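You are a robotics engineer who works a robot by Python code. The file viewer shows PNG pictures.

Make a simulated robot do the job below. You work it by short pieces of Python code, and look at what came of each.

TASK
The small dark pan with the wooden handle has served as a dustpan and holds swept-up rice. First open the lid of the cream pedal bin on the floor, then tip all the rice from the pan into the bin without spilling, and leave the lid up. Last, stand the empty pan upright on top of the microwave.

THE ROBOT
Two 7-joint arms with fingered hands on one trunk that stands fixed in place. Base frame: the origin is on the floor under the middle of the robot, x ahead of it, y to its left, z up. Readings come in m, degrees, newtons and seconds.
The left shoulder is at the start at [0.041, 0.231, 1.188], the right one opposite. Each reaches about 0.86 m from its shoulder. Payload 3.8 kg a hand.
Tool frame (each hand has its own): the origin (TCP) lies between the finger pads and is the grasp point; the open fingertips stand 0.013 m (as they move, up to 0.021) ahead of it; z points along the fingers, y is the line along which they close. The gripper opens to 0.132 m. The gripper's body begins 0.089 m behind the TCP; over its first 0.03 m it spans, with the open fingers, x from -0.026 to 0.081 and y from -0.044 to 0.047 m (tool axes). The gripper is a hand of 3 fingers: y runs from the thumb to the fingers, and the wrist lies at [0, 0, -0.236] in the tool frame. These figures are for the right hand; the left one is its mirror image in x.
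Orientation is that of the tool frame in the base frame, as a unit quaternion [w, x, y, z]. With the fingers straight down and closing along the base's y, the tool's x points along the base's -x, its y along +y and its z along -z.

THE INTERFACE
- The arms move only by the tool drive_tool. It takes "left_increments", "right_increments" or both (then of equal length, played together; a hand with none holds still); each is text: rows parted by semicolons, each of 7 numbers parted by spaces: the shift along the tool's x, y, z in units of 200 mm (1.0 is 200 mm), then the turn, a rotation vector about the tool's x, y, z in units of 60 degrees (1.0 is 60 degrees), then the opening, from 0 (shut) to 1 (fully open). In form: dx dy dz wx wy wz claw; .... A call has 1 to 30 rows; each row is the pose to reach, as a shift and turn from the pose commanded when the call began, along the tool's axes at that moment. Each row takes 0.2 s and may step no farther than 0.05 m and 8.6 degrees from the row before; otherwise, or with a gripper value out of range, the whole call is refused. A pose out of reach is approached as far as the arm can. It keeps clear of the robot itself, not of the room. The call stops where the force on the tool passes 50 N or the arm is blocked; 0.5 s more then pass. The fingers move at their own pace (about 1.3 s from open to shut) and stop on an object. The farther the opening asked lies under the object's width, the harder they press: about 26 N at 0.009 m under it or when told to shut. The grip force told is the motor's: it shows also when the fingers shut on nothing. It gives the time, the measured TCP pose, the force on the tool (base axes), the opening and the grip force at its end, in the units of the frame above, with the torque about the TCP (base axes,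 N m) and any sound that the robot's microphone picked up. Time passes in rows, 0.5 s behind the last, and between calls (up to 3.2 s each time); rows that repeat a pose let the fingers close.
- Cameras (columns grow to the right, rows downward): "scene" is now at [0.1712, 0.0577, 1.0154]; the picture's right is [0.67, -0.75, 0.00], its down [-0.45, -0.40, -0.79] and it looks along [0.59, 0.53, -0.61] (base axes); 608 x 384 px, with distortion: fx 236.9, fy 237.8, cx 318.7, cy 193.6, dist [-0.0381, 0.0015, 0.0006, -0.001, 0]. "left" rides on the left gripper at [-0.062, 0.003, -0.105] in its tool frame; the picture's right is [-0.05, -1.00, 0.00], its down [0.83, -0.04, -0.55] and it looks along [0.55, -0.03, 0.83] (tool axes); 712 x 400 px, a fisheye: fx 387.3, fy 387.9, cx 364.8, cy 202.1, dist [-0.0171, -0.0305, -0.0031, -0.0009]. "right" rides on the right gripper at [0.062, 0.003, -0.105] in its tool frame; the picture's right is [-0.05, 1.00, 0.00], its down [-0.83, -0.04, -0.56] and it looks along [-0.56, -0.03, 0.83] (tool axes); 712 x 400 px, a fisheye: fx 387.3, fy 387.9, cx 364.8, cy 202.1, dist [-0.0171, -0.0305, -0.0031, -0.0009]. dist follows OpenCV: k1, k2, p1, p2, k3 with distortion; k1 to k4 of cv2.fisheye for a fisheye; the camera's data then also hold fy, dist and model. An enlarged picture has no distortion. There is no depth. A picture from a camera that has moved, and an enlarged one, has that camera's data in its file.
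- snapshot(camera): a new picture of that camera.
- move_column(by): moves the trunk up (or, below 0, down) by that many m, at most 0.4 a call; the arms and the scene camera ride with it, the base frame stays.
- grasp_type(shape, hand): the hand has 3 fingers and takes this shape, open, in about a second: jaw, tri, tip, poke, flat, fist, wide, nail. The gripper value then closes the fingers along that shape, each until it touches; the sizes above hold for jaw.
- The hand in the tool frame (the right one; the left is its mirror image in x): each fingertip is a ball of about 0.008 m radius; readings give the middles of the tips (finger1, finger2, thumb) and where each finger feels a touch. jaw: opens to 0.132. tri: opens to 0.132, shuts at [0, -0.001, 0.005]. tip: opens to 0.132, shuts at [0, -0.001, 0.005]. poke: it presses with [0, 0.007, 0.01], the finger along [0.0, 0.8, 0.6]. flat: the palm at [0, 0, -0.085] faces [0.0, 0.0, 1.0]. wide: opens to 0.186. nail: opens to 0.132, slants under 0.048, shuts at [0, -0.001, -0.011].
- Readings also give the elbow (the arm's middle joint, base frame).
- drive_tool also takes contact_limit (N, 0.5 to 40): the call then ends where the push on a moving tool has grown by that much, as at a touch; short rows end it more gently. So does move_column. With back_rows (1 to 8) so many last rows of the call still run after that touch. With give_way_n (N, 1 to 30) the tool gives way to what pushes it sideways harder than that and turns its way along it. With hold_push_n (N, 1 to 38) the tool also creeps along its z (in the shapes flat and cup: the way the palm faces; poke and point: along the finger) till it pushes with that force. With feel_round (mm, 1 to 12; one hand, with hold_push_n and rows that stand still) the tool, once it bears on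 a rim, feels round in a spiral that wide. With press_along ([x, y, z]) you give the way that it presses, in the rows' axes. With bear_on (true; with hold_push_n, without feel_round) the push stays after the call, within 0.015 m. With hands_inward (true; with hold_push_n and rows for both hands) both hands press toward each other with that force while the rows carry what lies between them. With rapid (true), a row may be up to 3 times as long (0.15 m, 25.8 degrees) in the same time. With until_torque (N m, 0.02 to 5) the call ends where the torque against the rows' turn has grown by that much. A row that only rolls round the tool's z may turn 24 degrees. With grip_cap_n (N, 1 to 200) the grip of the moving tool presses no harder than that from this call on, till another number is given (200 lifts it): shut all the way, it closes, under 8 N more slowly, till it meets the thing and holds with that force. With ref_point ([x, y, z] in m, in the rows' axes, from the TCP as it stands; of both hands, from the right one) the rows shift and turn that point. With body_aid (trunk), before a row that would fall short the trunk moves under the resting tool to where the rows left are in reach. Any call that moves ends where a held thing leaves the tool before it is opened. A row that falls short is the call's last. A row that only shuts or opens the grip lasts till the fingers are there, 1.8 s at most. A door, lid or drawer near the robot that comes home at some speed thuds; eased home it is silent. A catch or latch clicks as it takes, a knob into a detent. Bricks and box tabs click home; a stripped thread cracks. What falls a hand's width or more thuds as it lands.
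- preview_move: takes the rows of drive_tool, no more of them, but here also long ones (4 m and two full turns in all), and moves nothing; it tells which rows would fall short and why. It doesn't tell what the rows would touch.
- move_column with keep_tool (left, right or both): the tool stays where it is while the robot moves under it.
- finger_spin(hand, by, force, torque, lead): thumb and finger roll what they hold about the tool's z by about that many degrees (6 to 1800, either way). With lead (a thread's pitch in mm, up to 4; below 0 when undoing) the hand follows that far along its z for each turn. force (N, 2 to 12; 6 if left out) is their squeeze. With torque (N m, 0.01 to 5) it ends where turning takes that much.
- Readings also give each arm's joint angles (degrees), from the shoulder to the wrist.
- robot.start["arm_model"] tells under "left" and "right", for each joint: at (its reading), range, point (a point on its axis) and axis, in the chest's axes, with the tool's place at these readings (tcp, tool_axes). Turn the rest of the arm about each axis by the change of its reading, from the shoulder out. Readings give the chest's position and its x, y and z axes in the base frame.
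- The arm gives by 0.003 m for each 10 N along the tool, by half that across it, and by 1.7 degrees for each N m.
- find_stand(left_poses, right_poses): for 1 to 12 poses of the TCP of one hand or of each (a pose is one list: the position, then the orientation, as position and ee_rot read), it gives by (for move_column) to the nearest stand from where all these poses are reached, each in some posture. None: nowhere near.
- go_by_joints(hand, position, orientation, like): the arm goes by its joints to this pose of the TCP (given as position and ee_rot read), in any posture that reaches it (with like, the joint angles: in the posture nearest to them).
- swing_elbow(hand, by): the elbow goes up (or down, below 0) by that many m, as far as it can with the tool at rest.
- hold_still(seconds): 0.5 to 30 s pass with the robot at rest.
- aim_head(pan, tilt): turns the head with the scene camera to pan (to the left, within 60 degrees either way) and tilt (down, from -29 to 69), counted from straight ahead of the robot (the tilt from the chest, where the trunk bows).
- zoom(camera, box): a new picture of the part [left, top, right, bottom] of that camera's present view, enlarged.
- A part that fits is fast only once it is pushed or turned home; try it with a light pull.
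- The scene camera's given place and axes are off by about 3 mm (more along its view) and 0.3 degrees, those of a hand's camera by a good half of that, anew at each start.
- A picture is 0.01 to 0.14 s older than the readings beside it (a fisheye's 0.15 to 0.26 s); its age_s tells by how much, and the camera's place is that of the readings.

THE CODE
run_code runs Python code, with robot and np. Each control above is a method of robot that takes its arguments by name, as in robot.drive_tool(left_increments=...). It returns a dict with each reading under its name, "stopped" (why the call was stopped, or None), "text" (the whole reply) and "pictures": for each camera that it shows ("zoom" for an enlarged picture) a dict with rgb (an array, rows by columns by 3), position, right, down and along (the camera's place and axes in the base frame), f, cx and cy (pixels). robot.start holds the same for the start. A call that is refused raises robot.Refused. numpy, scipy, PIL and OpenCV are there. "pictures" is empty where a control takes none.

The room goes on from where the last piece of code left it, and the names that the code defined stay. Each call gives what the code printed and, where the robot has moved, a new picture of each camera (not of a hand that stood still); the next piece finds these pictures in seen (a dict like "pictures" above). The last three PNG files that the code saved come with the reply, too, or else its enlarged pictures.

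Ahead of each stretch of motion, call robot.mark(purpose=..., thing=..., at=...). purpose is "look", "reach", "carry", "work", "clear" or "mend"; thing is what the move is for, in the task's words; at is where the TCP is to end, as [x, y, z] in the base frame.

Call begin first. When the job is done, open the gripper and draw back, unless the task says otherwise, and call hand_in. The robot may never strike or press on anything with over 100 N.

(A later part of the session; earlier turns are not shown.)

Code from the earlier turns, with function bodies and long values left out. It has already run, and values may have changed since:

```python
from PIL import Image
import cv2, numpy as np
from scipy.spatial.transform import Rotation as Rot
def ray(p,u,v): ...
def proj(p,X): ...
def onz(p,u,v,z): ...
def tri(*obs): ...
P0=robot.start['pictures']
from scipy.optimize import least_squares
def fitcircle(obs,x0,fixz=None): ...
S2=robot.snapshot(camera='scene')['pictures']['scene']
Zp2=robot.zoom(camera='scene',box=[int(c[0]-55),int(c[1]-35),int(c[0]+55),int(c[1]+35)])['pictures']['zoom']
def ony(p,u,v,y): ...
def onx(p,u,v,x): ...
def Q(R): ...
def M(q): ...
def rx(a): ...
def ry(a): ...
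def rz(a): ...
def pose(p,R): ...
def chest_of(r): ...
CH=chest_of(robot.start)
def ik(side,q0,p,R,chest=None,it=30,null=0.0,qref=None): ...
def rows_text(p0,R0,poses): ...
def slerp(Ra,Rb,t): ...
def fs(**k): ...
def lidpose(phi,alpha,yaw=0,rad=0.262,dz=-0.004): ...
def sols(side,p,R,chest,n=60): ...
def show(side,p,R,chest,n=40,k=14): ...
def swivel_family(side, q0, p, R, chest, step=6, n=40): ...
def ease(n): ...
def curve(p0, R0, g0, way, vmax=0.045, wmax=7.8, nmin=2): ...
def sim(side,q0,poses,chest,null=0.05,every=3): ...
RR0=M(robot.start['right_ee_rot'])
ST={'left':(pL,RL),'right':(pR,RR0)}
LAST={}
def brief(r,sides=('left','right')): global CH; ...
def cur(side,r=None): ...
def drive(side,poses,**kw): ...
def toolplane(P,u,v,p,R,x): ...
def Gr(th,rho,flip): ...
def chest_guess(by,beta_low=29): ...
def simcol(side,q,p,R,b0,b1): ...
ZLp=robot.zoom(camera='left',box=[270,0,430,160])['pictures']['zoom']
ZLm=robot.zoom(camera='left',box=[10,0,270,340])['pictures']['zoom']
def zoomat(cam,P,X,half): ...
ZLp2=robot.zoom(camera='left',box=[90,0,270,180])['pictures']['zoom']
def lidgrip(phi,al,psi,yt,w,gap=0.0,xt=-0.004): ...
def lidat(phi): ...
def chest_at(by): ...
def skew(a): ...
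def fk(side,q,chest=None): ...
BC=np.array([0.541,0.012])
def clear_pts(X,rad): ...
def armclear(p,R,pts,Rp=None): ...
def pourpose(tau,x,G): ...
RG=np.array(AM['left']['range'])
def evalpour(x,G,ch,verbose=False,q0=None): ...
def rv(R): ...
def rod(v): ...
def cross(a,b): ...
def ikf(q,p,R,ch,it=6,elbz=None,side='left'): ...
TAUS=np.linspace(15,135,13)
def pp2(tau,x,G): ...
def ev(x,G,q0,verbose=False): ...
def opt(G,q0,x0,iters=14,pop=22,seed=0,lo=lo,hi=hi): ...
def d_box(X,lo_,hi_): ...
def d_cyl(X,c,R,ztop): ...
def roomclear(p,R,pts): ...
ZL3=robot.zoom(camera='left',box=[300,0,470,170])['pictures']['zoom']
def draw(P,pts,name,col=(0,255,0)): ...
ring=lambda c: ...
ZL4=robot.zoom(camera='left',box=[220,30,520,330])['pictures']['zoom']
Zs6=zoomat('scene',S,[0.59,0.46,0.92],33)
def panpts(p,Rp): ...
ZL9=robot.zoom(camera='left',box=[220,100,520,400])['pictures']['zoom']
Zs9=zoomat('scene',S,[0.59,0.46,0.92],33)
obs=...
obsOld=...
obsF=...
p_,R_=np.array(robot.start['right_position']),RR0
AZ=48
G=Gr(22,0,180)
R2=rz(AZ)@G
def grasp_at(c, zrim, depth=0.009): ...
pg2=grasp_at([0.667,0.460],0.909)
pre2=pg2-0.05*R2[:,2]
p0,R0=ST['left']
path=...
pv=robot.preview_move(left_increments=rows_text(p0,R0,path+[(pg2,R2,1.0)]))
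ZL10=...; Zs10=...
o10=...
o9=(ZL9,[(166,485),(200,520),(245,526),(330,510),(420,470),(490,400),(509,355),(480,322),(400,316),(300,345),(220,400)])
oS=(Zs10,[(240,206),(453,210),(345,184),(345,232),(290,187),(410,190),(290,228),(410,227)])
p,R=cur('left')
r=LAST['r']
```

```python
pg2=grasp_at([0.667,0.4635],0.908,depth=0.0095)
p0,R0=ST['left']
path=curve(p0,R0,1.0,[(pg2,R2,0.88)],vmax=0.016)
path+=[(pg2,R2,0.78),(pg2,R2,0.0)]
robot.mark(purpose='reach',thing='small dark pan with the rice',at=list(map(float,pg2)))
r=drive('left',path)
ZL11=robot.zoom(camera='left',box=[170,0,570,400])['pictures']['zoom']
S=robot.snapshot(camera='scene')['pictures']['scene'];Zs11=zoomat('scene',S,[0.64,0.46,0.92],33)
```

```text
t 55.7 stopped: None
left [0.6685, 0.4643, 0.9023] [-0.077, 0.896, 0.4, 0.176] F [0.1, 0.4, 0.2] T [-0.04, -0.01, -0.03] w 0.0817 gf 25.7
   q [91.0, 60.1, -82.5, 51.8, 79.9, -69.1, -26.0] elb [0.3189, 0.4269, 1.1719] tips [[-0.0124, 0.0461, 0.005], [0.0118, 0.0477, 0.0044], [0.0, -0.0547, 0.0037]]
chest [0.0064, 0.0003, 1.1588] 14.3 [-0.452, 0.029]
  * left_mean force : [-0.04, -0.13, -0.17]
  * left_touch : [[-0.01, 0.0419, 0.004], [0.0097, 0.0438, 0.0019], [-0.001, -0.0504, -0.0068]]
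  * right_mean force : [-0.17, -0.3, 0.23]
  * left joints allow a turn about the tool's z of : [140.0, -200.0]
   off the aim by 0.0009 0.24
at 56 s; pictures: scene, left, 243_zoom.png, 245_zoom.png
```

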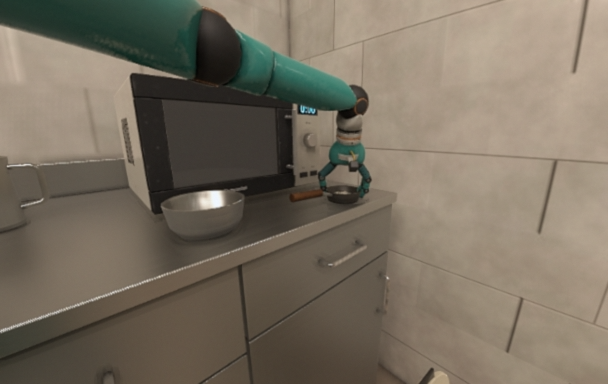

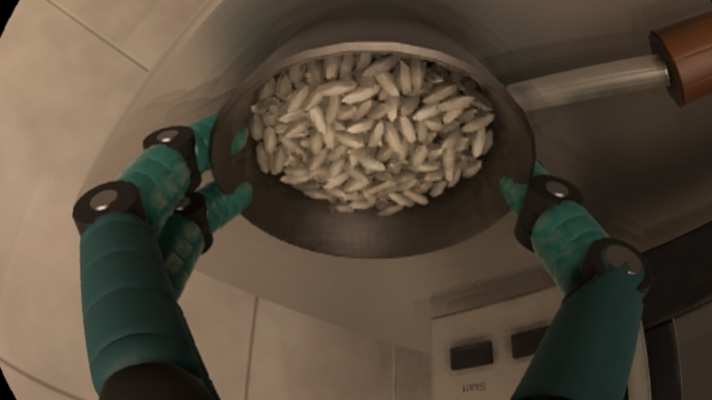

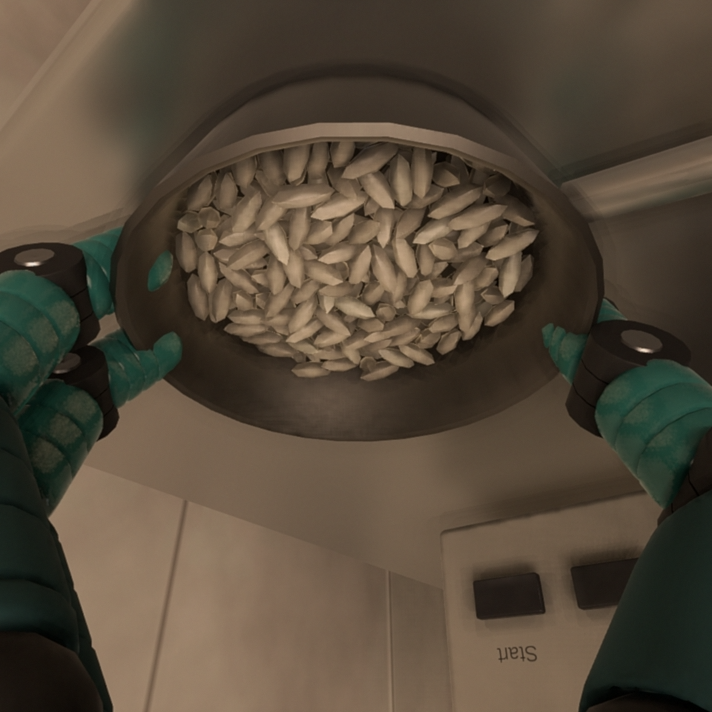

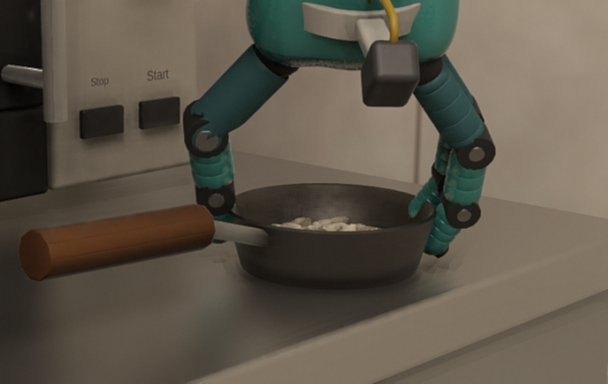

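```python
robot.mark(purpose='carry',thing='small dark pan with the rice',at=list(map(float,pg2+[0,0,0.03])))
r=drive('left',[(pg2+[0,0,h],R2,0.0) for h in (0.003,0.009,0.018,0.026,0.03)])
ZL12=robot.zoom(camera='left',box=[170,0,570,400])['pictures']['zoom']
S=robot.snapshot(camera='scene')['pictures']['scene'];Zs12=zoomat('scene',S,[0.64,0.46,0.93],33)
```

```text
t 57.1 stopped: None
left [0.6685, 0.4649, 0.9332] [-0.078, 0.896, 0.401, 0.176] F [0.1, 0.0, -2.9] T [0.03, -0.05, 0.0] w 0.0808 gf 25.8
   q [93.3, 61.4, -81.5, 52.7, 80.0, -72.2, -26.8] elb [0.3108, 0.4266, 1.1814] tips [[-0.0124, 0.0461, 0.005], [0.0118, 0.0477, 0.0044], [-0.0002, -0.0545, 0.0042]]
chest [0.0066, 0.0004, 1.1588] 14.3 [-0.452, 0.029]
  * left_touch : [[-0.0101, 0.0431, 0.0041], [0.01, 0.0436, 0.0018], [-0.0009, -0.05, -0.0078]]
  * left joints allow a turn about the tool's z of : [140.0, -200.0]
   off the aim by 0.0003 0.29
at 57 s; pictures: scene, left, 248_zoom.png, 250_zoom.png
```

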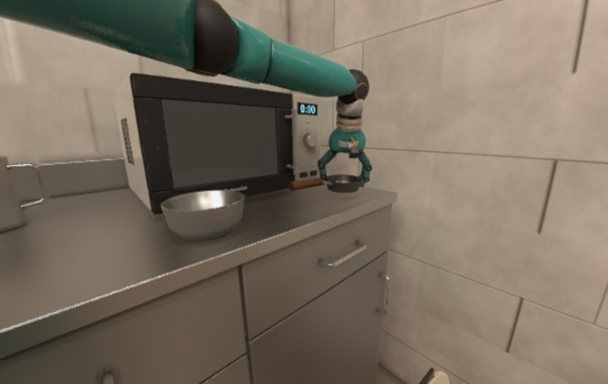

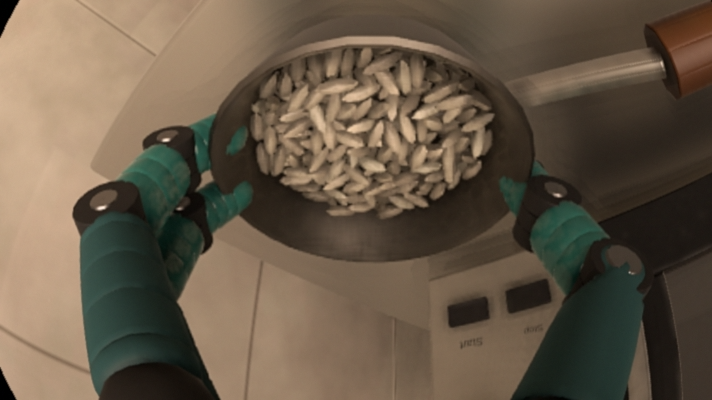

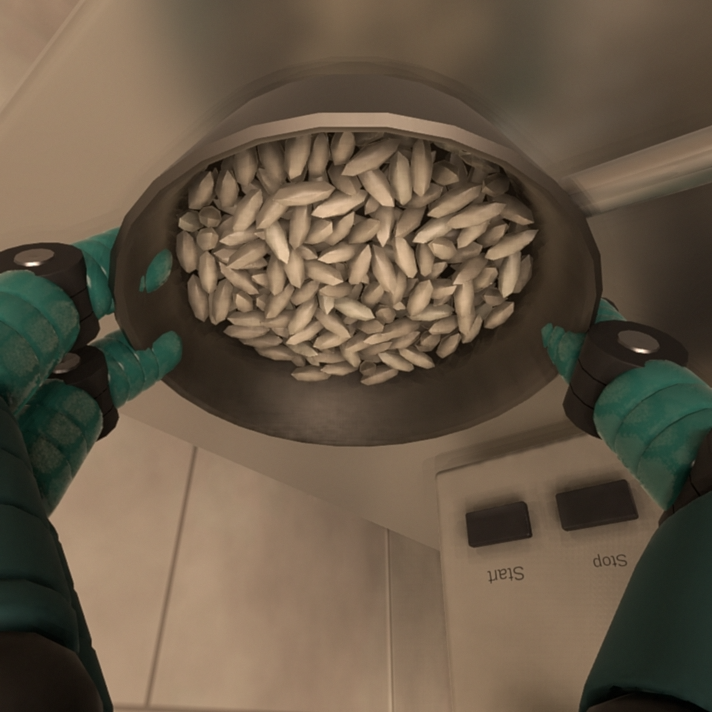

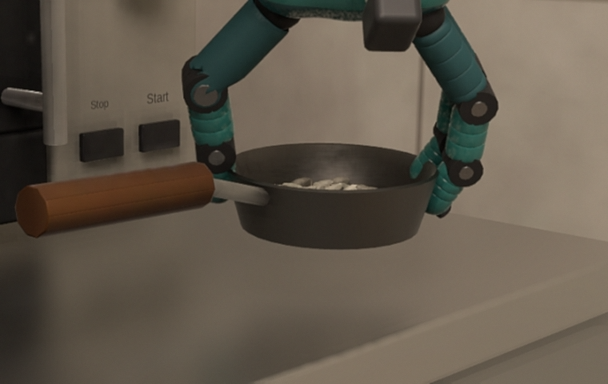

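```python
def rimfit_tool(P,pts,p,R,x0=None,Rr=0.0497):
    # circle of known radius in the tool frame: centre and normal
    rays=[ray(P,u,v) for u,v in pts];O=R.T@(rays[0][0]-p);Dd=np.array([R.T@d for o,d in rays])
    def nrm(x):return (Rot.from_rotvec([x[3],x[4],0]).as_matrix()@(G.T@np.array([0,0,1.])))
    def res(x):
        n=nrm(x);t=((x[:3]-O)@n)/(Dd@n);X=O+Dd*t[:,None];return np.linalg.norm(X-x[:3],axis=1)-Rr
    s=least_squares(res,[0,-0.003,-0.005,0,0]);return s.x[:3],nrm(s.x),np.degrees(s.x[3:]),np.abs(s.fun).max()
p,R=cur('left')
print(rimfit_tool(ZL11,[(115,262),(135,212),(175,172),(230,142),(280,127),(340,122),(400,123),(470,140),(540,175),(590,235),(603,280),(555,380),(480,422),(370,440),(260,422),(190,395)],pg2,R2))
print(rimfit_tool(ZL12,[(113,255),(133,206),(170,168),(228,133),(280,117),(340,112),(400,113),(470,131),(540,168),(588,228),(601,275),(553,380),(480,426),(370,445),(260,427),(190,398)],p,R))
robot.mark(purpose='carry',thing='small dark pan with the rice',at=list(map(float,pg2+[0,0,0.03])))
r=robot.hold_still(seconds=1.0);brief(r,('left',))
ZL13=robot.zoom(camera='left',box=[170,0,570,400])['pictures']['zoom']
```

```text
(array([-0.002 , -0.0007, -0.0039]), array([ 0.3675,  0.0247, -0.9297]), array([1.5241, 0.4397]), np.float64(0.0011108699636543373))
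(array([-0.0009, -0.0001, -0.0027]), array([ 0.3317,  0.0273, -0.943 ]), array([1.6709, 2.6278]), np.float64(0.0009461125319681213))
t 58.1 stopped: None
left [0.6682, 0.4645, 0.9333] [-0.077, 0.896, 0.4, 0.177] F [0.1, -0.1, -3.6] T [0.01, -0.09, 0.03] w 0.0808 gf 26.7
   q [93.4, 61.5, -81.5, 52.9, 79.9, -72.3, -26.6] elb [0.3119, 0.4238, 1.1809] tips [[-0.0124, 0.0461, 0.005], [0.0118, 0.0477, 0.0044], [-0.0002, -0.0545, 0.0042]]
chest [0.0066, 0.0004, 1.1588] 14.3 [-0.452, 0.029]
  * left_mean force : [0.02, 0.06, -2.79]
  * left_touch : [[-0.0102, 0.0429, 0.0035], [0.0103, 0.0442, 0.002], [-0.0018, -0.0498, -0.0077]]
  * right_mean force : [0.08, 0.12, 0.02]
at 58 s; pictures: scene, 253_zoom.png
```

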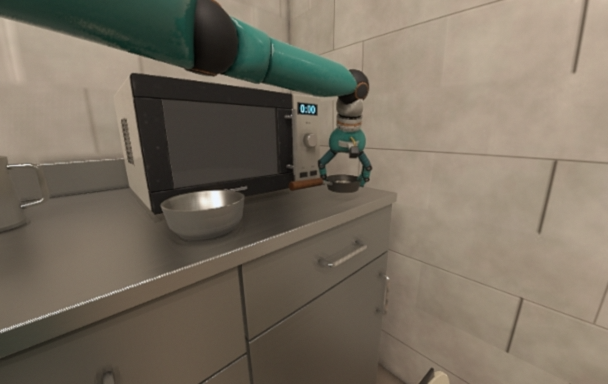

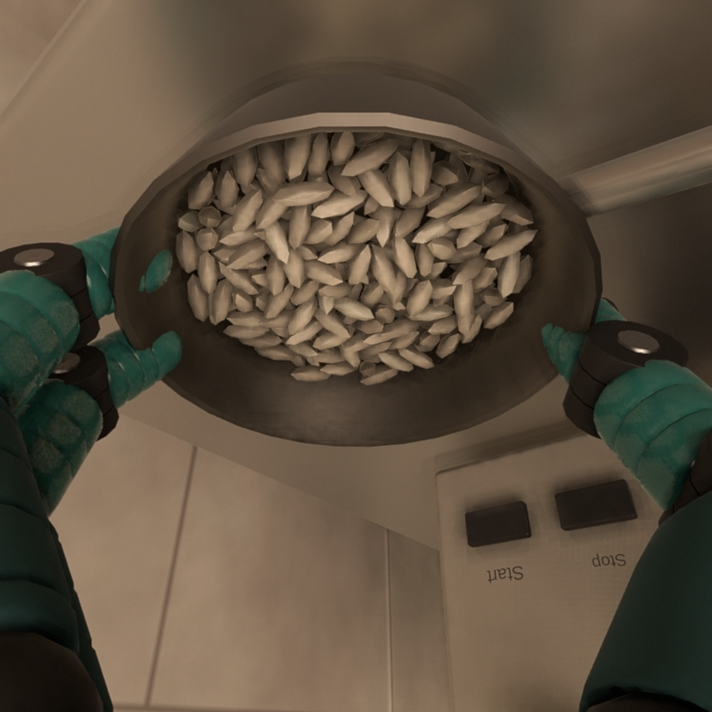

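```python
def ease(n):
    t=np.linspace(0,1,n+1)[1:]
    return 0.25*t+0.75*(3*t*t-2*t**3)
G1=ry(2.0)@G   # takes the small sag out
pH=np.array([0.54,0.0,0.89]);RH=rz(62)@G1
p0,R0=ST['left']
path=curve(p0,R0,0,[(np.array([0.625,0.33,0.95]),rz(50)@G1,0),(np.array([0.565,0.12,0.925]),rz(57)@G1,0),(pH,RH,0)],vmax=0.036)
print(len(path))
q=sim('left',LAST['r']['left_joint angles'],path,CH,every=3)
print([np.round(p,3).tolist() for p,R,g in path[:8]])
pv=robot.preview_move(left_increments=rows_text(p0,R0,path));print(pv['text'])
if 'every row is in reach' in pv['text']:
    robot.mark(purpose='carry',thing='small dark pan with the rice',at=list(map(float,pH)))
    r=drive('left',path)
    ZL14=robot.zoom(camera='left',box=[170,0,570,400])['pictures']['zoom']
```

```text
18
0 [ 93.  62. -81.  55.  79. -73. -25.] 0.0 0.0 elb [0.31 0.43 1.18] wr [0.61 0.39 1.15]
3 [ 94.  63. -79.  68.  77. -79. -13.] 0.0 0.0 elb [0.31 0.43 1.19] wr [0.59 0.33 1.16]
6 [ 97.  59. -78.  80.  76. -86.   3.] 0.0 0.0 elb [0.32 0.41 1.2 ] wr [0.57 0.24 1.17]
9 [ 99.  49. -79.  85.  76. -91.  21.] 0.0 0.0 elb [0.35 0.36 1.19] wr [0.54 0.13 1.16]
12 [101.  35. -81.  81.  76. -94.  35.] 0.0 0.0 elb [0.37 0.29 1.18] wr [0.52 0.03 1.14]
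15 [102.  23. -82.  72.  77. -95.  41.] 0.0 0.0 elb [0.37 0.22 1.16] wr [ 0.51 -0.05  1.12]
17 [103.  19. -83.  67.  77. -94.  42.] 0.0 0.0 elb [0.37 0.19 1.16] wr [ 0.5  -0.07  1.11]
[[0.666, 0.455, 0.935], [0.661, 0.44, 0.937], [0.654, 0.42, 0.94], [0.646, 0.395, 0.944], [0.637, 0.367, 0.947], [0.627, 0.336, 0.95], [0.616, 0.303, 0.95], [0.606, 0.268, 0.949]]
every row is in reach
left fingertips at the last pose, as now bent (base frame): [[0.577, -0.031, 0.881], [0.588, -0.011, 0.889], [0.493, 0.027, 0.886]]
t 62.1 stopped: None
left [0.5406, -0.0013, 0.8899] [-0.091, 0.844, 0.507, 0.152] F [-0.3, 0.2, -3.0] T [0.0, -0.1, 0.01] w 0.0804 gf 26.4
   q [103.9, 18.8, -83.8, 67.4, 78.4, -93.7, 42.4] elb [0.3736, 0.1912, 1.1604] tips [[-0.0124, 0.0461, 0.005], [0.0118, 0.0477, 0.0044], [-0.0002, -0.0545, 0.0042]]
chest [0.0072, 0.0007, 1.1575] 14.5 [-0.452, 0.029]
  * left_touch : [[-0.0096, 0.0431, 0.0037], [0.0108, 0.0438, 0.0021], [-0.0009, -0.0492, -0.007]]
  * left joints allow a turn about the tool's z of : [210.0, -130.0]
   off the aim by 0.0014 0.4
at 62 s; pictures: scene, left, 257_zoom.png
```

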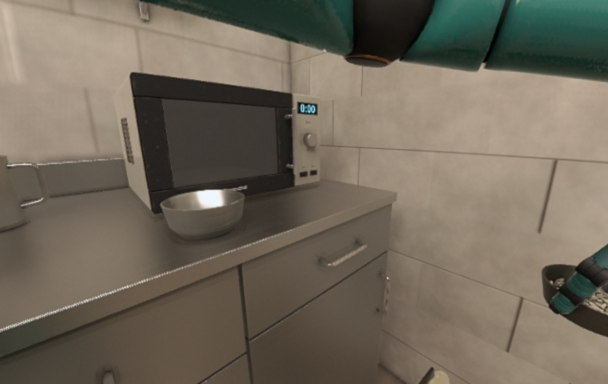

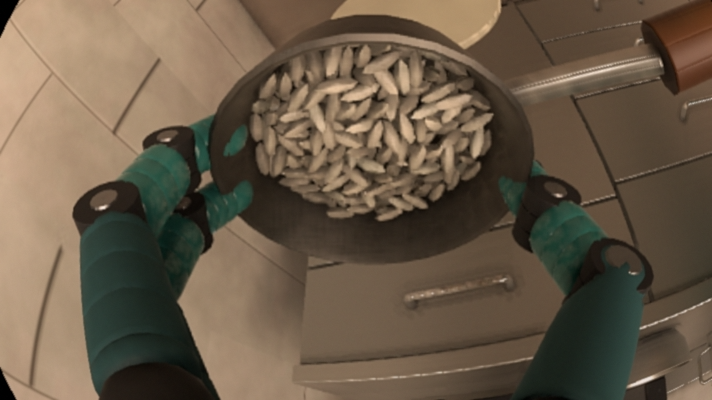

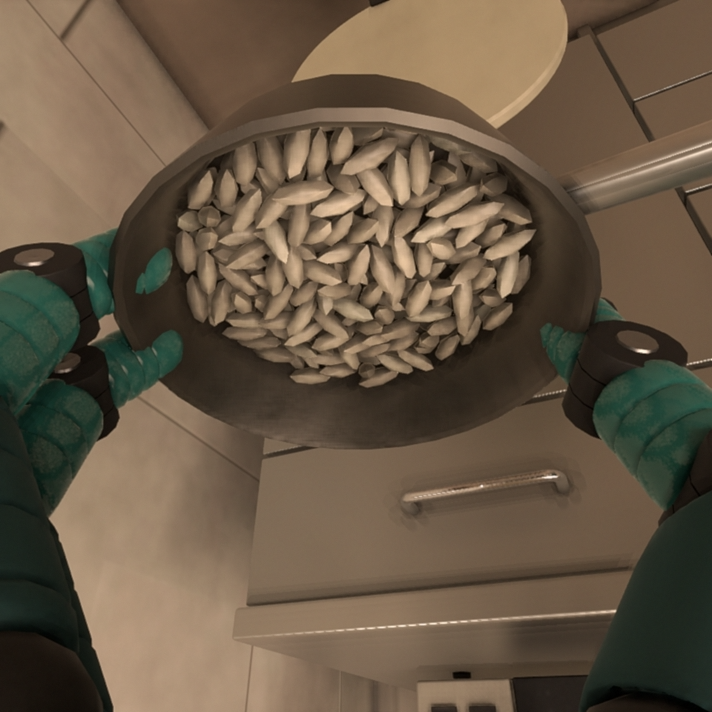

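```python
q=np.array(LAST['r']['left_joint angles'])
for b in np.linspace(0,-0.28,8)[1:]:
    q,e,pts=ikf(q,pH+[0,0,b],RH,chest_at(b))
print('after column',q.round(0),e,pts[3],pts[5]);qlow=q
def pourpath(x,tmax=135,Gp=None):
    Gp=G1 if Gp is None else Gp
    return [pp2(t,x,Gp) for t in np.linspace(15,tmax,25)]
def ev2(x,q0,ch,p0,R0,verbose=False):
    q=np.array(q0,float);p1,R1,Rp1=pp2(15,x,G1);sc=[];tot=0;pen=0
    seq=[(p0+(p1-p0)*t,slerp(R0,R1,t),slerp(R0,R1,t)@G1.T,0) for t in (0.25,0.5,0.75)]+[pp2(t,x,G1)+(t,) for t in TAUS]
    for p,R,Rp,tau in seq:
        qo=q;q,e,pts=ikf(q,p,R,ch)
        c=armclear(p,R,pts,Rp);mg=np.minimum(q-RG[:,0],RG[:,1]-q)
        st=np.abs(q-qo).max();tot+=np.linalg.norm(q-qo)
        sc+= [c[0]/0.035,c[1]/0.045,c[2]/0.04,mg[[0,2,4,5,6]].min()/18,(q[1]+12)/12,(q[3]-30)/15,(140-q[3])/15,(30-st)/12]
        pen+=e*100
        if verbose:print(int(tau),q.round(0),round(e,3),'elb',pts[3].round(2),'wr',pts[5].round(2),'tcp',p.round(3),np.round(c,3))
    sc=np.array(sc)
    return -np.log(np.exp(-6*np.clip(sc,-8,3)).sum())/6-pen-tot/1500-2*(x[7]-0.39), sc.min()
def opt2(f,x0,lo,hi,iters=25,pop=24,seed=0):
    g=np.random.default_rng(seed);m=np.array(x0,float);sd=(hi-lo)*0.22;best=(-1e9,None,None)
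    for it in range(iters):
        X=np.clip(m+sd*g.standard_normal((pop,len(m))),lo,hi);X[0]=m
        if best[1] is not None:X[1]=best[1]
        F=[f(x) for x in X];o=np.argsort([-v[0] for v in F])
        if F[o[0]][0]>best[0]:best=(F[o[0]][0],X[o[0]].copy(),F[o[0]][1])
        el=X[o[:5]];sd=0.6*sd+0.4*np.sqrt(((el-m)**2).mean(0));m=el.mean(0)
    return best
REL=47.5;hdir=rz(180-REL)@np.array([1,0,0]);PANC=np.array([0.0,0,0.003])
lo8=np.array([60,120,-10,-10,-0.005,-0.03,0.40,0.40]);hi8=np.array([150,200,40,10,0.03,0.02,0.48,0.445])
ch=chest_at(-0.28);p0=pH-[0,0,0.28]
b=opt2(lambda x:ev2(x,qlow,ch,p0,RH),[110,160,10,0,0.01,-0.015,0.43,0.43],lo8,hi8);print(b);ev2(b[1],qlow,ch,p0,RH,True);bHigh=b
```

```text
after column [ 123.   30.  -78.   89.   75. -104.   57.] 5.315747131021535e-06 [0.4531 0.2231 0.8488] [ 0.502  -0.0715  0.8322]
(np.float64(-1.4580744241899293), array([ 60.138 , 120.5517,  -9.886 , -10.    ,   0.0176,  -0.0206,
         0.4553,   0.4324]), np.float64(-0.888888888888889))
0 [ 120.   29.  -79.   87.   73. -100.   56.] 0.0 elb [0.45 0.22 0.83] wr [ 0.51 -0.07  0.8 ] tcp [ 0.537 -0.011  0.574] [0.207 0.106 0.084]
0 [116.  28. -79.  84.  72. -95.  53.] 0.0 elb [0.45 0.22 0.81] wr [ 0.51 -0.07  0.77] tcp [ 0.534 -0.023  0.538] [0.17  0.115 0.086]
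0 [113.  26. -79.  80.  71. -90.  51.] 0.0 elb [0.44 0.21 0.78] wr [ 0.52 -0.07  0.73] tcp [ 0.531 -0.034  0.501] [0.132 0.116 0.088]
15 [110.  24. -80.  75.  71. -85.  47.] 0.0 elb [0.43 0.21 0.76] wr [ 0.53 -0.07  0.7 ] tcp [ 0.528 -0.046  0.465] [0.094 0.094 0.091]
25 [107.  27. -74.  74.  77. -82.  42.] 0.0 elb [0.43 0.23 0.76] wr [ 0.56 -0.04  0.71] tcp [ 0.531 -0.045  0.471] [0.098 0.085 0.079]
35 [104.  30. -69.  72.  84. -79.  36.] 0.0 elb [0.43 0.25 0.75] wr [0.58 0.   0.7 ] tcp [ 0.535 -0.043  0.477] [0.101 0.074 0.059]
45 [101.  33. -64.  69.  91. -77.  30.] 0.0 elb [0.42 0.27 0.74] wr [0.6  0.04 0.7 ] tcp [ 0.539 -0.04   0.482] [0.104 0.05  0.04 ]
55 [ 97.  34. -59.  66.  98. -76.  24.] 0.0 elb [0.41 0.29 0.72] wr [0.62 0.08 0.68] tcp [ 0.544 -0.035  0.486] [0.107 0.028 0.024]
65 [ 93.  35. -54.  63. 105. -75.  18.] 0.0 elb [0.4  0.3  0.71] wr [0.63 0.12 0.66] tcp [ 0.549 -0.03   0.489] [0.109 0.009 0.01 ]
75 [ 88.  36. -49.  60. 112. -74.  12.] 0.0 elb [0.39 0.31 0.69] wr [0.63 0.15 0.62] tcp [ 0.553 -0.023  0.49 ] [ 0.112 -0.022 -0.001]
85 [ 82.  35. -43.  58. 118. -73.   6.] 0.0 elb [0.37 0.32 0.67] wr [0.62 0.19 0.59] tcp [ 0.557 -0.016  0.49 ] [ 0.115 -0.033 -0.01 ]
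95 [ 76.  34. -37.  56. 125. -72.  -0.] 0.0 elb [0.34 0.33 0.64] wr [0.61 0.22 0.55] tcp [ 0.559 -0.007  0.489] [ 0.118 -0.04  -0.015]
105 [ 70.  32. -31.  54. 131. -71.  -8.] 0.0 elb [0.32 0.33 0.62] wr [0.58 0.24 0.51] tcp [0.559 0.001 0.486] [ 0.101 -0.038 -0.014]
115 [ 65.  28. -25.  50. 137. -73. -16.] 0.0 elb [0.29 0.32 0.6 ] wr [0.55 0.24 0.46] tcp [0.557 0.009 0.482] [ 0.076 -0.037 -0.003]
125 [ 62.  22. -19.  44. 143. -77. -27.] 0.0 elb [0.27 0.29 0.58] wr [0.52 0.24 0.41] tcp [0.553 0.016 0.476] [ 0.051 -0.039  0.018]
135 [ 63.  16. -14.  31. 148. -86. -39.] 0.0 elb [0.27 0.26 0.58] wr [0.49 0.23 0.37] tcp [0.547 0.022 0.469] [ 0.024 -0.036  0.052]
at 62 s; pictures: none, as the robot has not moved
```

```python
for by in (-0.28,):
  ch=chest_at(by)
  for az,z,tau in ((62,0.61,0),(80,0.45,0),(100,0.44,10),(115,0.44,15)):
    p=np.array([0.555,-0.025,z]);R=rz(az)@ry(tau)@G1
    q,e,pts=ikf(qlow,p,R,ch,it=40);print(by,az,z,tau,e)
    for qq,el in swivel_family('left',q,p,R,ch,step=22,n=8):
        if el[2]<0.86:print('    ',qq.round(0),el.round(2))
x=np.array([110,160,10,0,0.01,-0.015,0.43,0.43]);print(ev2(x,qlow,ch,p0,RH,True))
```

```text
-0.28 62 0.61 0 1.1766152434054302e-05
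     [  90.  -14.   -9.   80.  -27. -129.   -4.] [0.32 0.07 0.67]
     [  92.   -6.  -18.   80.  -11. -132.    6.] [0.35 0.09 0.68]
     [  95.    0.  -26.   80.    5. -132.   16.] [0.37 0.12 0.69]
     [  98.    7.  -35.   80.   20. -131.   26.] [0.39 0.14 0.7 ]
     [ 103.   13.  -44.   80.   35. -127.   36.] [0.41 0.16 0.73]
     [ 109.   18.  -54.   81.   50. -121.   44.] [0.43 0.18 0.76]
     [ 116.   23.  -66.   81.   63. -113.   50.] [0.44 0.19 0.8 ]
     [ 125.   25.  -78.   81.   74. -103.   54.] [0.45 0.19 0.85]
-0.28 80 0.45 0 5.310362290118681e-05
     [  84.  -19.    3.   58.  -36. -106.   17.] [0.29 0.06 0.65]
     [  84.  -13.  -10.   58.  -21. -109.   23.] [0.31 0.08 0.65]
     [  86.   -6.  -22.   58.   -6. -111.   31.] [0.33 0.1  0.65]
     [  89.   -0.  -34.   58.    9. -111.   39.] [0.35 0.12 0.66]
     [  93.    5.  -46.   58.   25. -109.   46.] [0.37 0.14 0.68]
     [  99.   10.  -58.   58.   39. -104.   53.] [0.39 0.15 0.7 ]
     [105.  13. -71.  59.  53. -99.  59.] [0.41 0.16 0.73]
     [112.  14. -84.  59.  67. -92.  63.] [0.42 0.16 0.76]
     [119.  14. -98.  59.  80. -84.  65.] [0.43 0.15 0.79]
     [ 126.   12. -111.   59.   94.  -76.   65.] [0.43 0.13 0.82]
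     [ 132.    9. -124.   58.  107.  -68.   64.] [0.43 0.11 0.85]
-0.28 100 0.44 10 3.412205290469944e-05
     [  83.  -19.   11.   61.  -30. -105.   31.] [0.29 0.06 0.65]
     [  83.  -12.   -2.   61.  -16. -108.   38.] [0.31 0.09 0.64]
     [  84.   -5.  -14.   61.   -1. -109.   46.] [0.33 0.12 0.64]
     [  86.    2.  -26.   61.   14. -108.   54.] [0.35 0.14 0.65]
     [  90.    8.  -38.   61.   29. -105.   62.] [0.37 0.16 0.66]
     [  95.   13.  -51.   61.   43. -101.   68.] [0.39 0.18 0.69]
     [101.  17. -64.  61.  56. -94.  74.] [0.41 0.19 0.71]
     [108.  20. -78.  62.  69. -87.  78.] [0.43 0.19 0.75]
     [115.  20. -92.  62.  82. -79.  80.] [0.44 0.18 0.78]
     [ 122.   19. -105.   62.   95.  -71.   80.] [0.44 0.17 0.82]
     [ 129.   16. -119.   61.  108.  -63.   78.] [0.44 0.15 0.84]
-0.28 115 0.44 15 0.00014557784238710932
     [  82.  -19.   13.   65.  -28. -105.   43.] [0.29 0.06 0.64]
     [  81.  -12.    1.   65.  -14. -107.   51.] [0.3  0.09 0.63]
     [  81.   -5.  -11.   65.    1. -108.   59.] [0.32 0.12 0.63]
     [  84.    3.  -23.   65.   15. -107.   67.] [0.34 0.15 0.64]
     [  87.    9.  -35.   65.   30. -104.   75.] [0.36 0.18 0.65]
     [ 92.  15. -47.  66.  44. -99.  82.] [0.39 0.2  0.68]
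     [ 98.  20. -61.  66.  57. -92.  88.] [0.41 0.21 0.71]
     [105.  23. -74.  66.  69. -85.  92.] [0.42 0.21 0.74]
     [113.  24. -88.  66.  81. -76.  94.] [0.44 0.21 0.78]
     [ 121.   24. -102.   66.   93.  -67.   95.] [0.45 0.19 0.81]
     [ 128.   21. -116.   66.  106.  -59.   93.] [0.45 0.17 0.85]
0 [ 119.   27.  -78.   82.   73. -100.   65.] 0.0 elb [0.45 0.21 0.82] wr [ 0.52 -0.07  0.79] tcp [ 0.547 -0.012  0.567] [0.201 0.106 0.088]
0 [115.  25. -77.  74.  72. -95.  72.] 0.0 elb [0.44 0.2  0.79] wr [ 0.54 -0.07  0.76] tcp [ 0.554 -0.024  0.525] [0.158 0.113 0.093]
0 [111.  21. -76.  66.  70. -90.  78.] 0.0 elb [0.43 0.19 0.77] wr [ 0.56 -0.07  0.72] tcp [ 0.561 -0.036  0.482] [0.115 0.102 0.098]
15 [107.  18. -75.  57.  69. -83.  84.] 0.0 elb [0.42 0.18 0.74] wr [ 0.57 -0.07  0.68] tcp [ 0.567 -0.048  0.44 ] [0.072 0.079 0.104]
25 [104.  27. -72.  71.  67. -77.  94.] 0.0 elb [0.42 0.23 0.74] wr [ 0.56 -0.03  0.68] tcp [ 0.572 -0.044  0.448] [0.081 0.066 0.077]
35 [ 99.  34. -70.  83.  61. -69. 105.] 0.0 elb [0.42 0.28 0.73] wr [0.54 0.01 0.68] tcp [ 0.574 -0.038  0.456] [0.087 0.052 0.03 ]
45 [ 94.  40. -68.  93.  52. -62. 116.] 0.0 elb [0.4  0.32 0.72] wr [0.51 0.05 0.68] tcp [ 0.574 -0.031  0.463] [ 0.092  0.04  -0.009]
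55 [ 88.  44. -66. 102.  38. -57. 128.] 0.0 elb [0.38 0.35 0.7 ] wr [0.48 0.07 0.66] tcp [ 0.573 -0.024  0.468] [ 0.095  0.038 -0.039]
65 [ 80.  45. -64. 108.  20. -53. 139.] 0.0 elb [0.35 0.37 0.67] wr [0.44 0.09 0.64] tcp [ 0.569 -0.018  0.473] [ 0.099  0.039 -0.06 ]
75 [ 70.  44. -60. 110.   1. -50. 148.] 0.0 elb [0.31 0.38 0.64] wr [0.41 0.1  0.61] tcp [ 0.564 -0.012  0.477] [ 0.104  0.033 -0.06 ]
85 [ 61.  41. -56. 110. -19. -46. 155.] 0.0 elb [0.26 0.38 0.61] wr [0.37 0.1  0.58] tcp [ 0.557 -0.007  0.479] [ 0.109  0.034 -0.06 ]
95 [ 51.  35. -51. 107. -42. -39. 164.] 0.0 elb [0.21 0.37 0.58] wr [0.35 0.1  0.54] tcp [ 0.55  -0.002  0.479] [ 0.114  0.04  -0.056]
105 [ 42.  27. -44. 100. -72. -31. 182.] 0.0 elb [0.16 0.34 0.55] wr [0.33 0.1  0.5 ] tcp [0.542 0.001 0.478] [ 0.093  0.039 -0.029]
115 [  41.   24.  -45.   91. -103.  -36.  210.] 0.0 elb [0.15 0.33 0.55] wr [0.32 0.1  0.46] tcp [0.534 0.004 0.476] [ 0.071  0.036 -0.014]
125 [  45.   22.  -51.   80. -117.  -51.  225.] 0.0 elb [0.17 0.31 0.55] wr [0.31 0.09 0.41] tcp [0.527 0.006 0.472] [0.047 0.035 0.   ]
135 [  49.   18.  -54.   64. -126.  -67.  235.] 0.0 elb [0.19 0.28 0.55] wr [0.32 0.08 0.37] tcp [0.52  0.008 0.467] [0.023 0.034 0.032]
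(np.float64(-3.965045749100288), np.float64(-3.4993628741942597))
at 62 s; pictures: none, as the robot has not moved
```

```python
robot.mark(purpose='carry',thing='small dark pan with the rice',at=[0.54,0.0,0.61])
r=robot.move_column(by=-0.28);brief(r)
p,R=cur('left');print(np.degrees(rv(R@RH.T)))
ST['left']=(p,R)
r2=robot.aim_head(pan=0,tilt=24)
ZL15=robot.zoom(camera='left',box=[170,0,570,400])['pictures']['zoom']
```

```text
t 66.9 stopped: None
left [0.5394, 0.0007, 0.6105] [-0.09, 0.845, 0.506, 0.149] F [-0.4, -0.4, -2.5] T [0.04, -0.11, 0.01] w 0.0804 gf 26.3
   q [112.8, 26.5, -64.0, 89.1, 62.0, -115.3, 52.3] elb [0.445, 0.2192, 0.7948] tips [[-0.0124, 0.0461, 0.005], [0.0118, 0.0477, 0.0044], [-0.0002, -0.0545, 0.0042]]
right [0.4615, -0.3094, 0.6074] [0.017, 0.04, 0.885, 0.464] F [0.9, 0.2, 0.2] T [0.0, 0.0, -0.01] w 0.1318 gf 0.1
   q [34.2, 54.9, 23.9, 100.3, 107.2, -94.3, -70.4] elb [0.156, -0.4926, 0.6644] tips [[0.0113, 0.0738, 0.0047], [-0.0113, 0.0737, 0.0049], [0.0002, -0.0753, 0.0038]]
chest [0.0822, -0.0006, 0.8788] 39.9 [-0.172, 0.309]
  * left_touch : [[-0.0099, 0.0433, 0.0036], [0.0102, 0.0438, 0.0026], [-0.0002, -0.049, -0.0071]]
[ 0.0755  0.0449 -0.159 ]
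at 68 s; pictures: scene, right, left, 261_zoom.png
```

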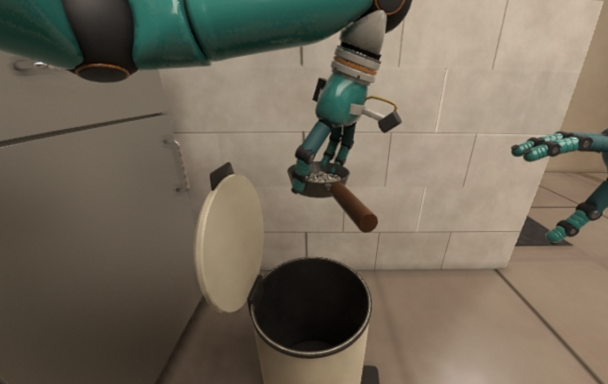

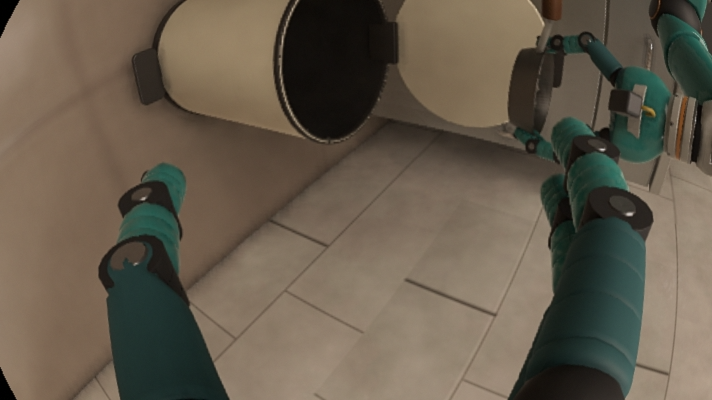

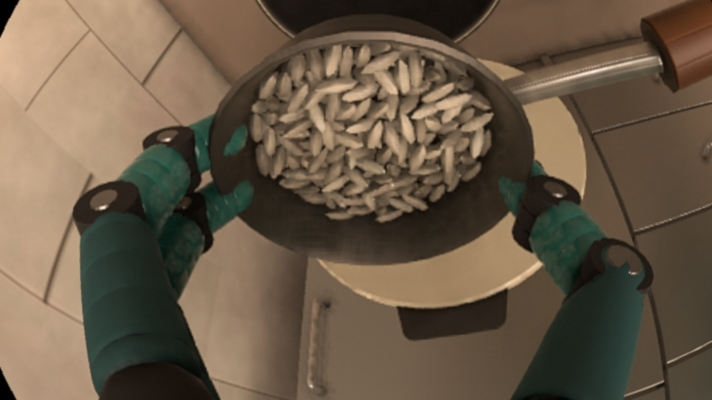

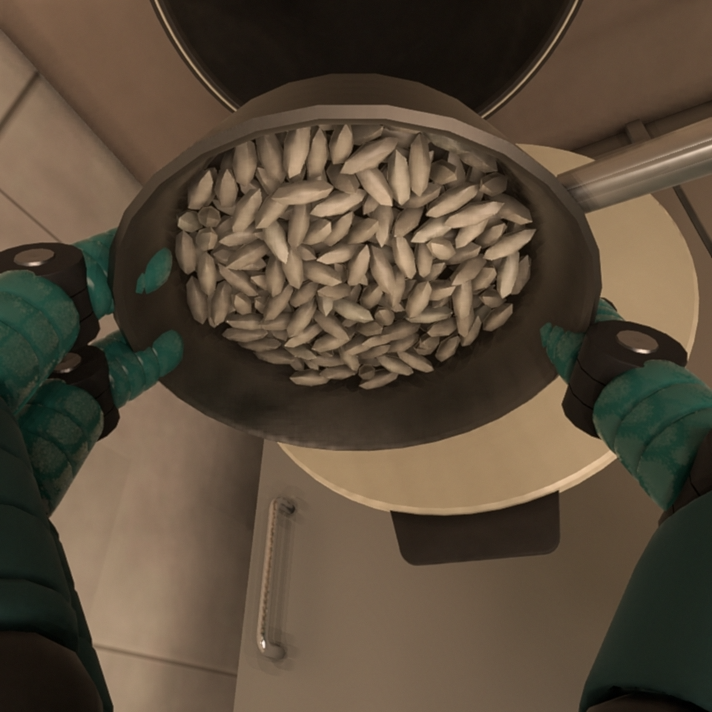

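```python
p,R=cur('left')
c_,n_,a_,e_=rimfit_tool(ZL15,[(113,250),(133,200),(170,161),(228,126),(280,109),(340,103),(400,104),(470,122),(540,160),(588,222),(601,272),(553,380),(480,429),(370,450),(260,432),(190,400)],p,R);print(c_,n_,a_,e_)
S6=robot.snapshot(camera='scene')['pictures']['scene'];Zs15=zoomat('scene',S6,[0.54,0.01,0.345],60)
Image.fromarray(Zs15['rgb']).save('a.png')
ZR15=robot.zoom(camera='right',box=[250,0,410,160])['pictures']['zoom'];Image.fromarray(ZR15['rgb']).save('b.png')
G1=ry(4.3)@G
q0=np.array(LAST['r']['left_joint angles']);p0,R0=ST['left']
lo8=np.array([60,125,-10,-10,-0.01,-0.03,0.40,0.40]);hi8=np.array([150,190,40,15,0.03,0.02,0.48,0.45])
for seed in (0,1):
    b=opt2(lambda x:ev2(x,q0,CH,p0,R0),[100,145,10,0,0.01,-0.015,0.43,0.43],lo8,hi8,seed=seed);print(b)
ev2(b[1],q0,CH,p0,R0,True)
```

```text
[-0.0023  0.0008 -0.004 ] [ 0.2937  0.0269 -0.9555] [1.634  4.9201] 0.0006417952464986207
(np.float64(-0.9298393615008937), array([ 89.9654, 153.9305,  31.3706,  -5.2416,   0.021 ,  -0.0299,
         0.4078,   0.4011]), np.float64(-0.3719494607219029))
(np.float64(-0.8765216056046197), array([ 89.6569, 149.8057,  39.9651,  -8.1844,   0.0223,  -0.03  ,
         0.4   ,   0.4141]), np.float64(-0.274649697883228))
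0 [ 109.   24.  -64.   82.   60. -109.   55.] 0.0 elb [0.43 0.21 0.77] wr [ 0.52 -0.08  0.79] tcp [ 0.544 -0.016  0.56 ] [0.192 0.11  0.09 ]
0 [ 105.   21.  -64.   74.   58. -102.   58.] 0.0 elb [0.42 0.2  0.74] wr [ 0.54 -0.08  0.74] tcp [ 0.548 -0.032  0.51 ] [0.142 0.098 0.095]
0 [102.  17. -63.  65.  56. -94.  59.] 0.0 elb [0.41 0.18 0.72] wr [ 0.55 -0.08  0.69] tcp [ 0.552 -0.049  0.46 ] [0.089 0.077 0.102]
15 [ 99.  12. -62.  52.  55. -85.  59.] 0.0 elb [0.4  0.16 0.7 ] wr [ 0.56 -0.08  0.65] tcp [ 0.556 -0.066  0.41 ] [0.037 0.066 0.113]
25 [ 95.  18. -55.  61.  57. -81.  71.] 0.0 elb [0.39 0.2  0.69] wr [ 0.58 -0.03  0.65] tcp [ 0.569 -0.063  0.419] [0.046 0.038 0.092]
35 [ 88.  24. -50.  72.  54. -74.  85.] 0.0 elb [0.38 0.25 0.67] wr [0.56 0.01 0.65] tcp [ 0.579 -0.057  0.428] [0.053 0.029 0.062]
45 [ 80.  29. -47.  84.  46. -67. 100.] 0.0 elb [0.35 0.29 0.65] wr [0.53 0.05 0.65] tcp [ 0.584 -0.048  0.436] [0.06  0.005 0.023]
55 [ 72.  31. -44.  94.  32. -60. 114.] 0.0 elb [0.32 0.31 0.62] wr [0.49 0.07 0.63] tcp [ 0.585 -0.039  0.443] [ 0.064  0.005 -0.002]
65 [ 63.  29. -42. 100.  15. -54. 126.] 0.0 elb [0.28 0.32 0.59] wr [0.45 0.08 0.61] tcp [ 0.583 -0.031  0.449] [ 0.069  0.021 -0.011]
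75 [ 54.  26. -39. 102.  -3. -46. 133.] 0.0 elb [0.23 0.32 0.57] wr [0.41 0.08 0.58] tcp [ 0.577 -0.025  0.454] [ 0.074  0.036 -0.005]
85 [ 46.  20. -36. 101. -21. -35. 139.] 0.0 elb [0.18 0.3  0.55] wr [0.38 0.08 0.55] tcp [ 0.57  -0.021  0.457] [0.079 0.04  0.01 ]
95 [ 38.  12. -28.  97. -40. -18. 145.] 0.0 elb [0.12 0.27 0.54] wr [0.36 0.09 0.51] tcp [ 0.562 -0.017  0.458] [0.085 0.042 0.04 ]
105 [ 31.  -2. -12.  90. -56.   9. 146.] 0.0 elb [0.08 0.2  0.54] wr [0.35 0.1  0.47] tcp [ 0.554 -0.014  0.459] [0.071 0.04  0.089]
115 [ 32. -10.   1.  80. -54.  33. 135.] 0.0 elb [0.08 0.17 0.55] wr [0.35 0.11 0.43] tcp [ 0.547 -0.009  0.457] [0.049 0.032 0.107]
125 [ 38.  -9.   8.  67. -48.  52. 128.] 0.0 elb [0.11 0.17 0.54] wr [0.36 0.13 0.38] tcp [ 0.542 -0.004  0.455] [0.025 0.019 0.106]
135 [ 48.  -5.  11.  47. -41.  71. 122.] 0.0 elb [0.17 0.18 0.55] wr [0.38 0.14 0.34] tcp [0.538 0.002 0.451] [-0.004  0.011  0.1  ]
at 68 s; pictures: a.png, b.png
```

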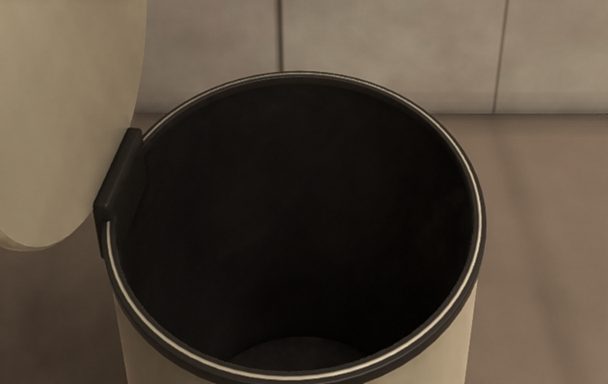

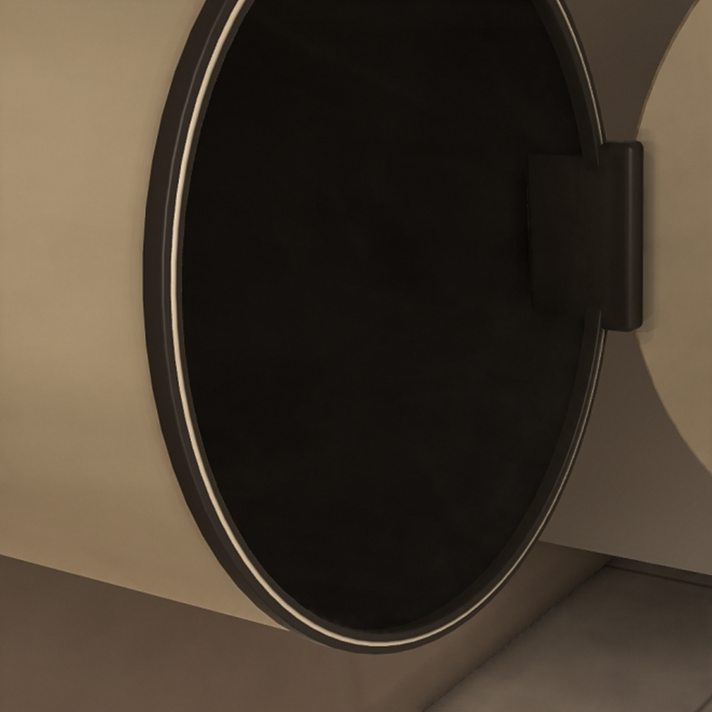

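```python
print('mouth',fitcircle([(Zs15,[(304,73),(108,240),(482,215),(290,378),(160,335),(430,325),(200,96),(420,108)]),(ZR15,[(174,280),(370,643),(235,545),(520,560),(590,400),(205,85)])],[0.54,0.012,0.345,0.115]))
G1=ry(4.9)@G
def pp2(tau,x,G):
    yaw=np.interp(tau,[15,135],x[0:2])+x[2]*np.sin(np.pi*np.clip((tau-15)/120,0,1))
    az=np.radians(x[3]);d=np.array([np.cos(az),np.sin(az),0]);k=np.array([-d[1],d[0],0])
    Rp=rod(np.array([0,0,np.radians(yaw)]))@rod(k*np.radians(tau))
    u=np.clip((tau-85)/50,0,2)
    lip=np.array([BC[0]+x[4],BC[1]+x[5],np.interp(tau,[15,85],[x[6],0.395])+(x[7]-0.395)*u*u])
    return lip-Rp@(PANC+0.049*d),Rp@G,Rp
def ev3(x,verbose=False):
    p1,R1,Rp1=pp2(15,x,G1)
    q=q0.copy()
    for t in (0.33,0.66,1):q,e,pts=ikf(q,p0+(p1-p0)*t,slerp(R0,R1,t),CH)
    ez=pts[3][2]
    if verbose:print('arrive',q.round(0),pts[3])
    q,e,pts=ikf(q,p1,R1,CH,it=20,elbz=x[8])
    sc=[];tot=0;pen=0
    for tau in TAUS:
        p,R,Rp=pp2(tau,x,G1);qo=q;q,e,pts=ikf(q,p,R,CH)
        c=armclear(p,R,pts,Rp);mg=np.minimum(q-RG[:,0],RG[:,1]-q)
        st=np.abs(q-qo).max();tot+=np.linalg.norm(q-qo)
        sc+= [c[0]/0.03,c[1]/0.04,c[2]/0.04,mg[[0,2,4,6]].min()/25,mg[5]/10,(q[1]+10)/12,(q[3]-30)/15,(140-q[3])/15,(30-st)/12]
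        pen+=e*100
        if verbose:print(int(tau),q.round(0),round(e,3),'elb',pts[3].round(2),'wr',pts[5].round(2),'tcp',p.round(3),np.round(c,3))
    sc=np.array(sc)
    return -np.log(np.exp(-6*np.clip(sc,-8,3)).sum())/6-pen-tot/1500-2*(x[7]-0.39), sc.min()
lo9=np.array([70,125,-10,-10,-0.005,-0.025,0.40,0.40,0.6]);hi9=np.array([150,190,40,15,0.025,0.02,0.46,0.455,0.72])
for seed in (0,1):
    b=opt2(ev3,[110,150,10,0,0.01,-0.015,0.42,0.44,0.65],lo9,hi9,seed=seed);print(b)
ev3(b[1],True)
```

```text
mouth (array([0.5406, 0.015 , 0.3426, 0.1208]), array([ 0.0008,  0.0011,  0.0005, -0.0002,  0.0006, -0.0012,  0.0014,
        0.0018, -0.0002, -0.0014, -0.0001, -0.0011, -0.0021,  0.0001]))
(np.float64(0.08513204320610829), array([104.5232, 154.8726,  25.6304,  -5.3897,   0.0042,  -0.025 ,
         0.443 ,   0.4408,   0.6548]), np.float64(0.8920205797101368))
(np.float64(0.15823054752600024), array([122.1206, 144.2087,   7.5158,   5.2205,  -0.0007,  -0.025 ,
         0.4304,   0.4466,   0.6525]), np.float64(0.8897276563158029))
arrive [ 98.  15. -56.  60.  51. -91.  92.] [0.3993 0.1827 0.7026]
15 [  87.    1.  -23.   59.   15. -102.   75.] 0.0 elb [0.35 0.14 0.65] wr [ 0.57 -0.06  0.68] tcp [ 0.569 -0.051  0.44 ] [0.07  0.071 0.126]
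25 [ 78.   3. -22.  74.  15. -98.  78.] 0.0 elb [0.32 0.16 0.62] wr [ 0.54 -0.03  0.68] tcp [ 0.57  -0.047  0.443] [0.073 0.052 0.111]
35 [ 70.   5. -21.  85.  13. -93.  81.] 0.0 elb [0.29 0.19 0.59] wr [0.51 0.   0.67] tcp [ 0.57  -0.043  0.446] [0.073 0.05  0.099]
45 [ 63.   7. -21.  94.  11. -84.  83.] 0.0 elb [0.26 0.21 0.57] wr [0.48 0.03 0.66] tcp [ 0.568 -0.038  0.448] [0.074 0.048 0.088]
55 [ 55.   8. -21. 101.   8. -73.  84.] 0.0 elb [0.22 0.23 0.55] wr [0.45 0.05 0.63] tcp [ 0.564 -0.032  0.449] [0.075 0.049 0.079]
65 [ 47.   8. -22. 104.   5. -60.  85.] 0.0 elb [0.17 0.24 0.54] wr [0.41 0.07 0.61] tcp [ 0.559 -0.027  0.448] [0.076 0.048 0.072]
75 [ 40.   8. -22. 104.   2. -44.  86.] 0.0 elb [0.14 0.25 0.54] wr [0.38 0.09 0.57] tcp [ 0.553 -0.022  0.447] [0.077 0.039 0.063]
85 [ 35.   8. -22. 102.  -1. -27.  87.] 0.0 elb [0.1  0.25 0.54] wr [0.36 0.1  0.53] tcp [ 0.546 -0.017  0.444] [0.078 0.036 0.059]
95 [ 31.   7. -21.  97.  -3.  -9.  87.] 0.0 elb [0.08 0.25 0.54] wr [0.34 0.1  0.5 ] tcp [ 0.539 -0.012  0.446] [0.075 0.042 0.06 ]
105 [ 30.   6. -20.  91.  -4.   8.  87.] 0.0 elb [0.07 0.25 0.54] wr [0.33 0.11 0.46] tcp [ 0.532 -0.008  0.451] [0.06  0.041 0.064]
115 [ 31.   5. -19.  84.  -4.  24.  86.] 0.0 elb [0.08 0.24 0.54] wr [0.32 0.11 0.43] tcp [ 0.525 -0.004  0.459] [0.048 0.042 0.069]
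125 [ 33.   4. -18.  75.  -3.  40.  86.] 0.0 elb [0.09 0.24 0.54] wr [0.32 0.11 0.4 ] tcp [0.518 0.    0.47 ] [0.039 0.039 0.074]
135 [ 37.   3. -18.  66.  -2.  56.  86.] 0.0 elb [0.11 0.23 0.54] wr [0.33 0.1  0.37] tcp [0.512 0.004 0.483] [0.034 0.038 0.079]
at 68 s; pictures: none, as the robot has not moved
```

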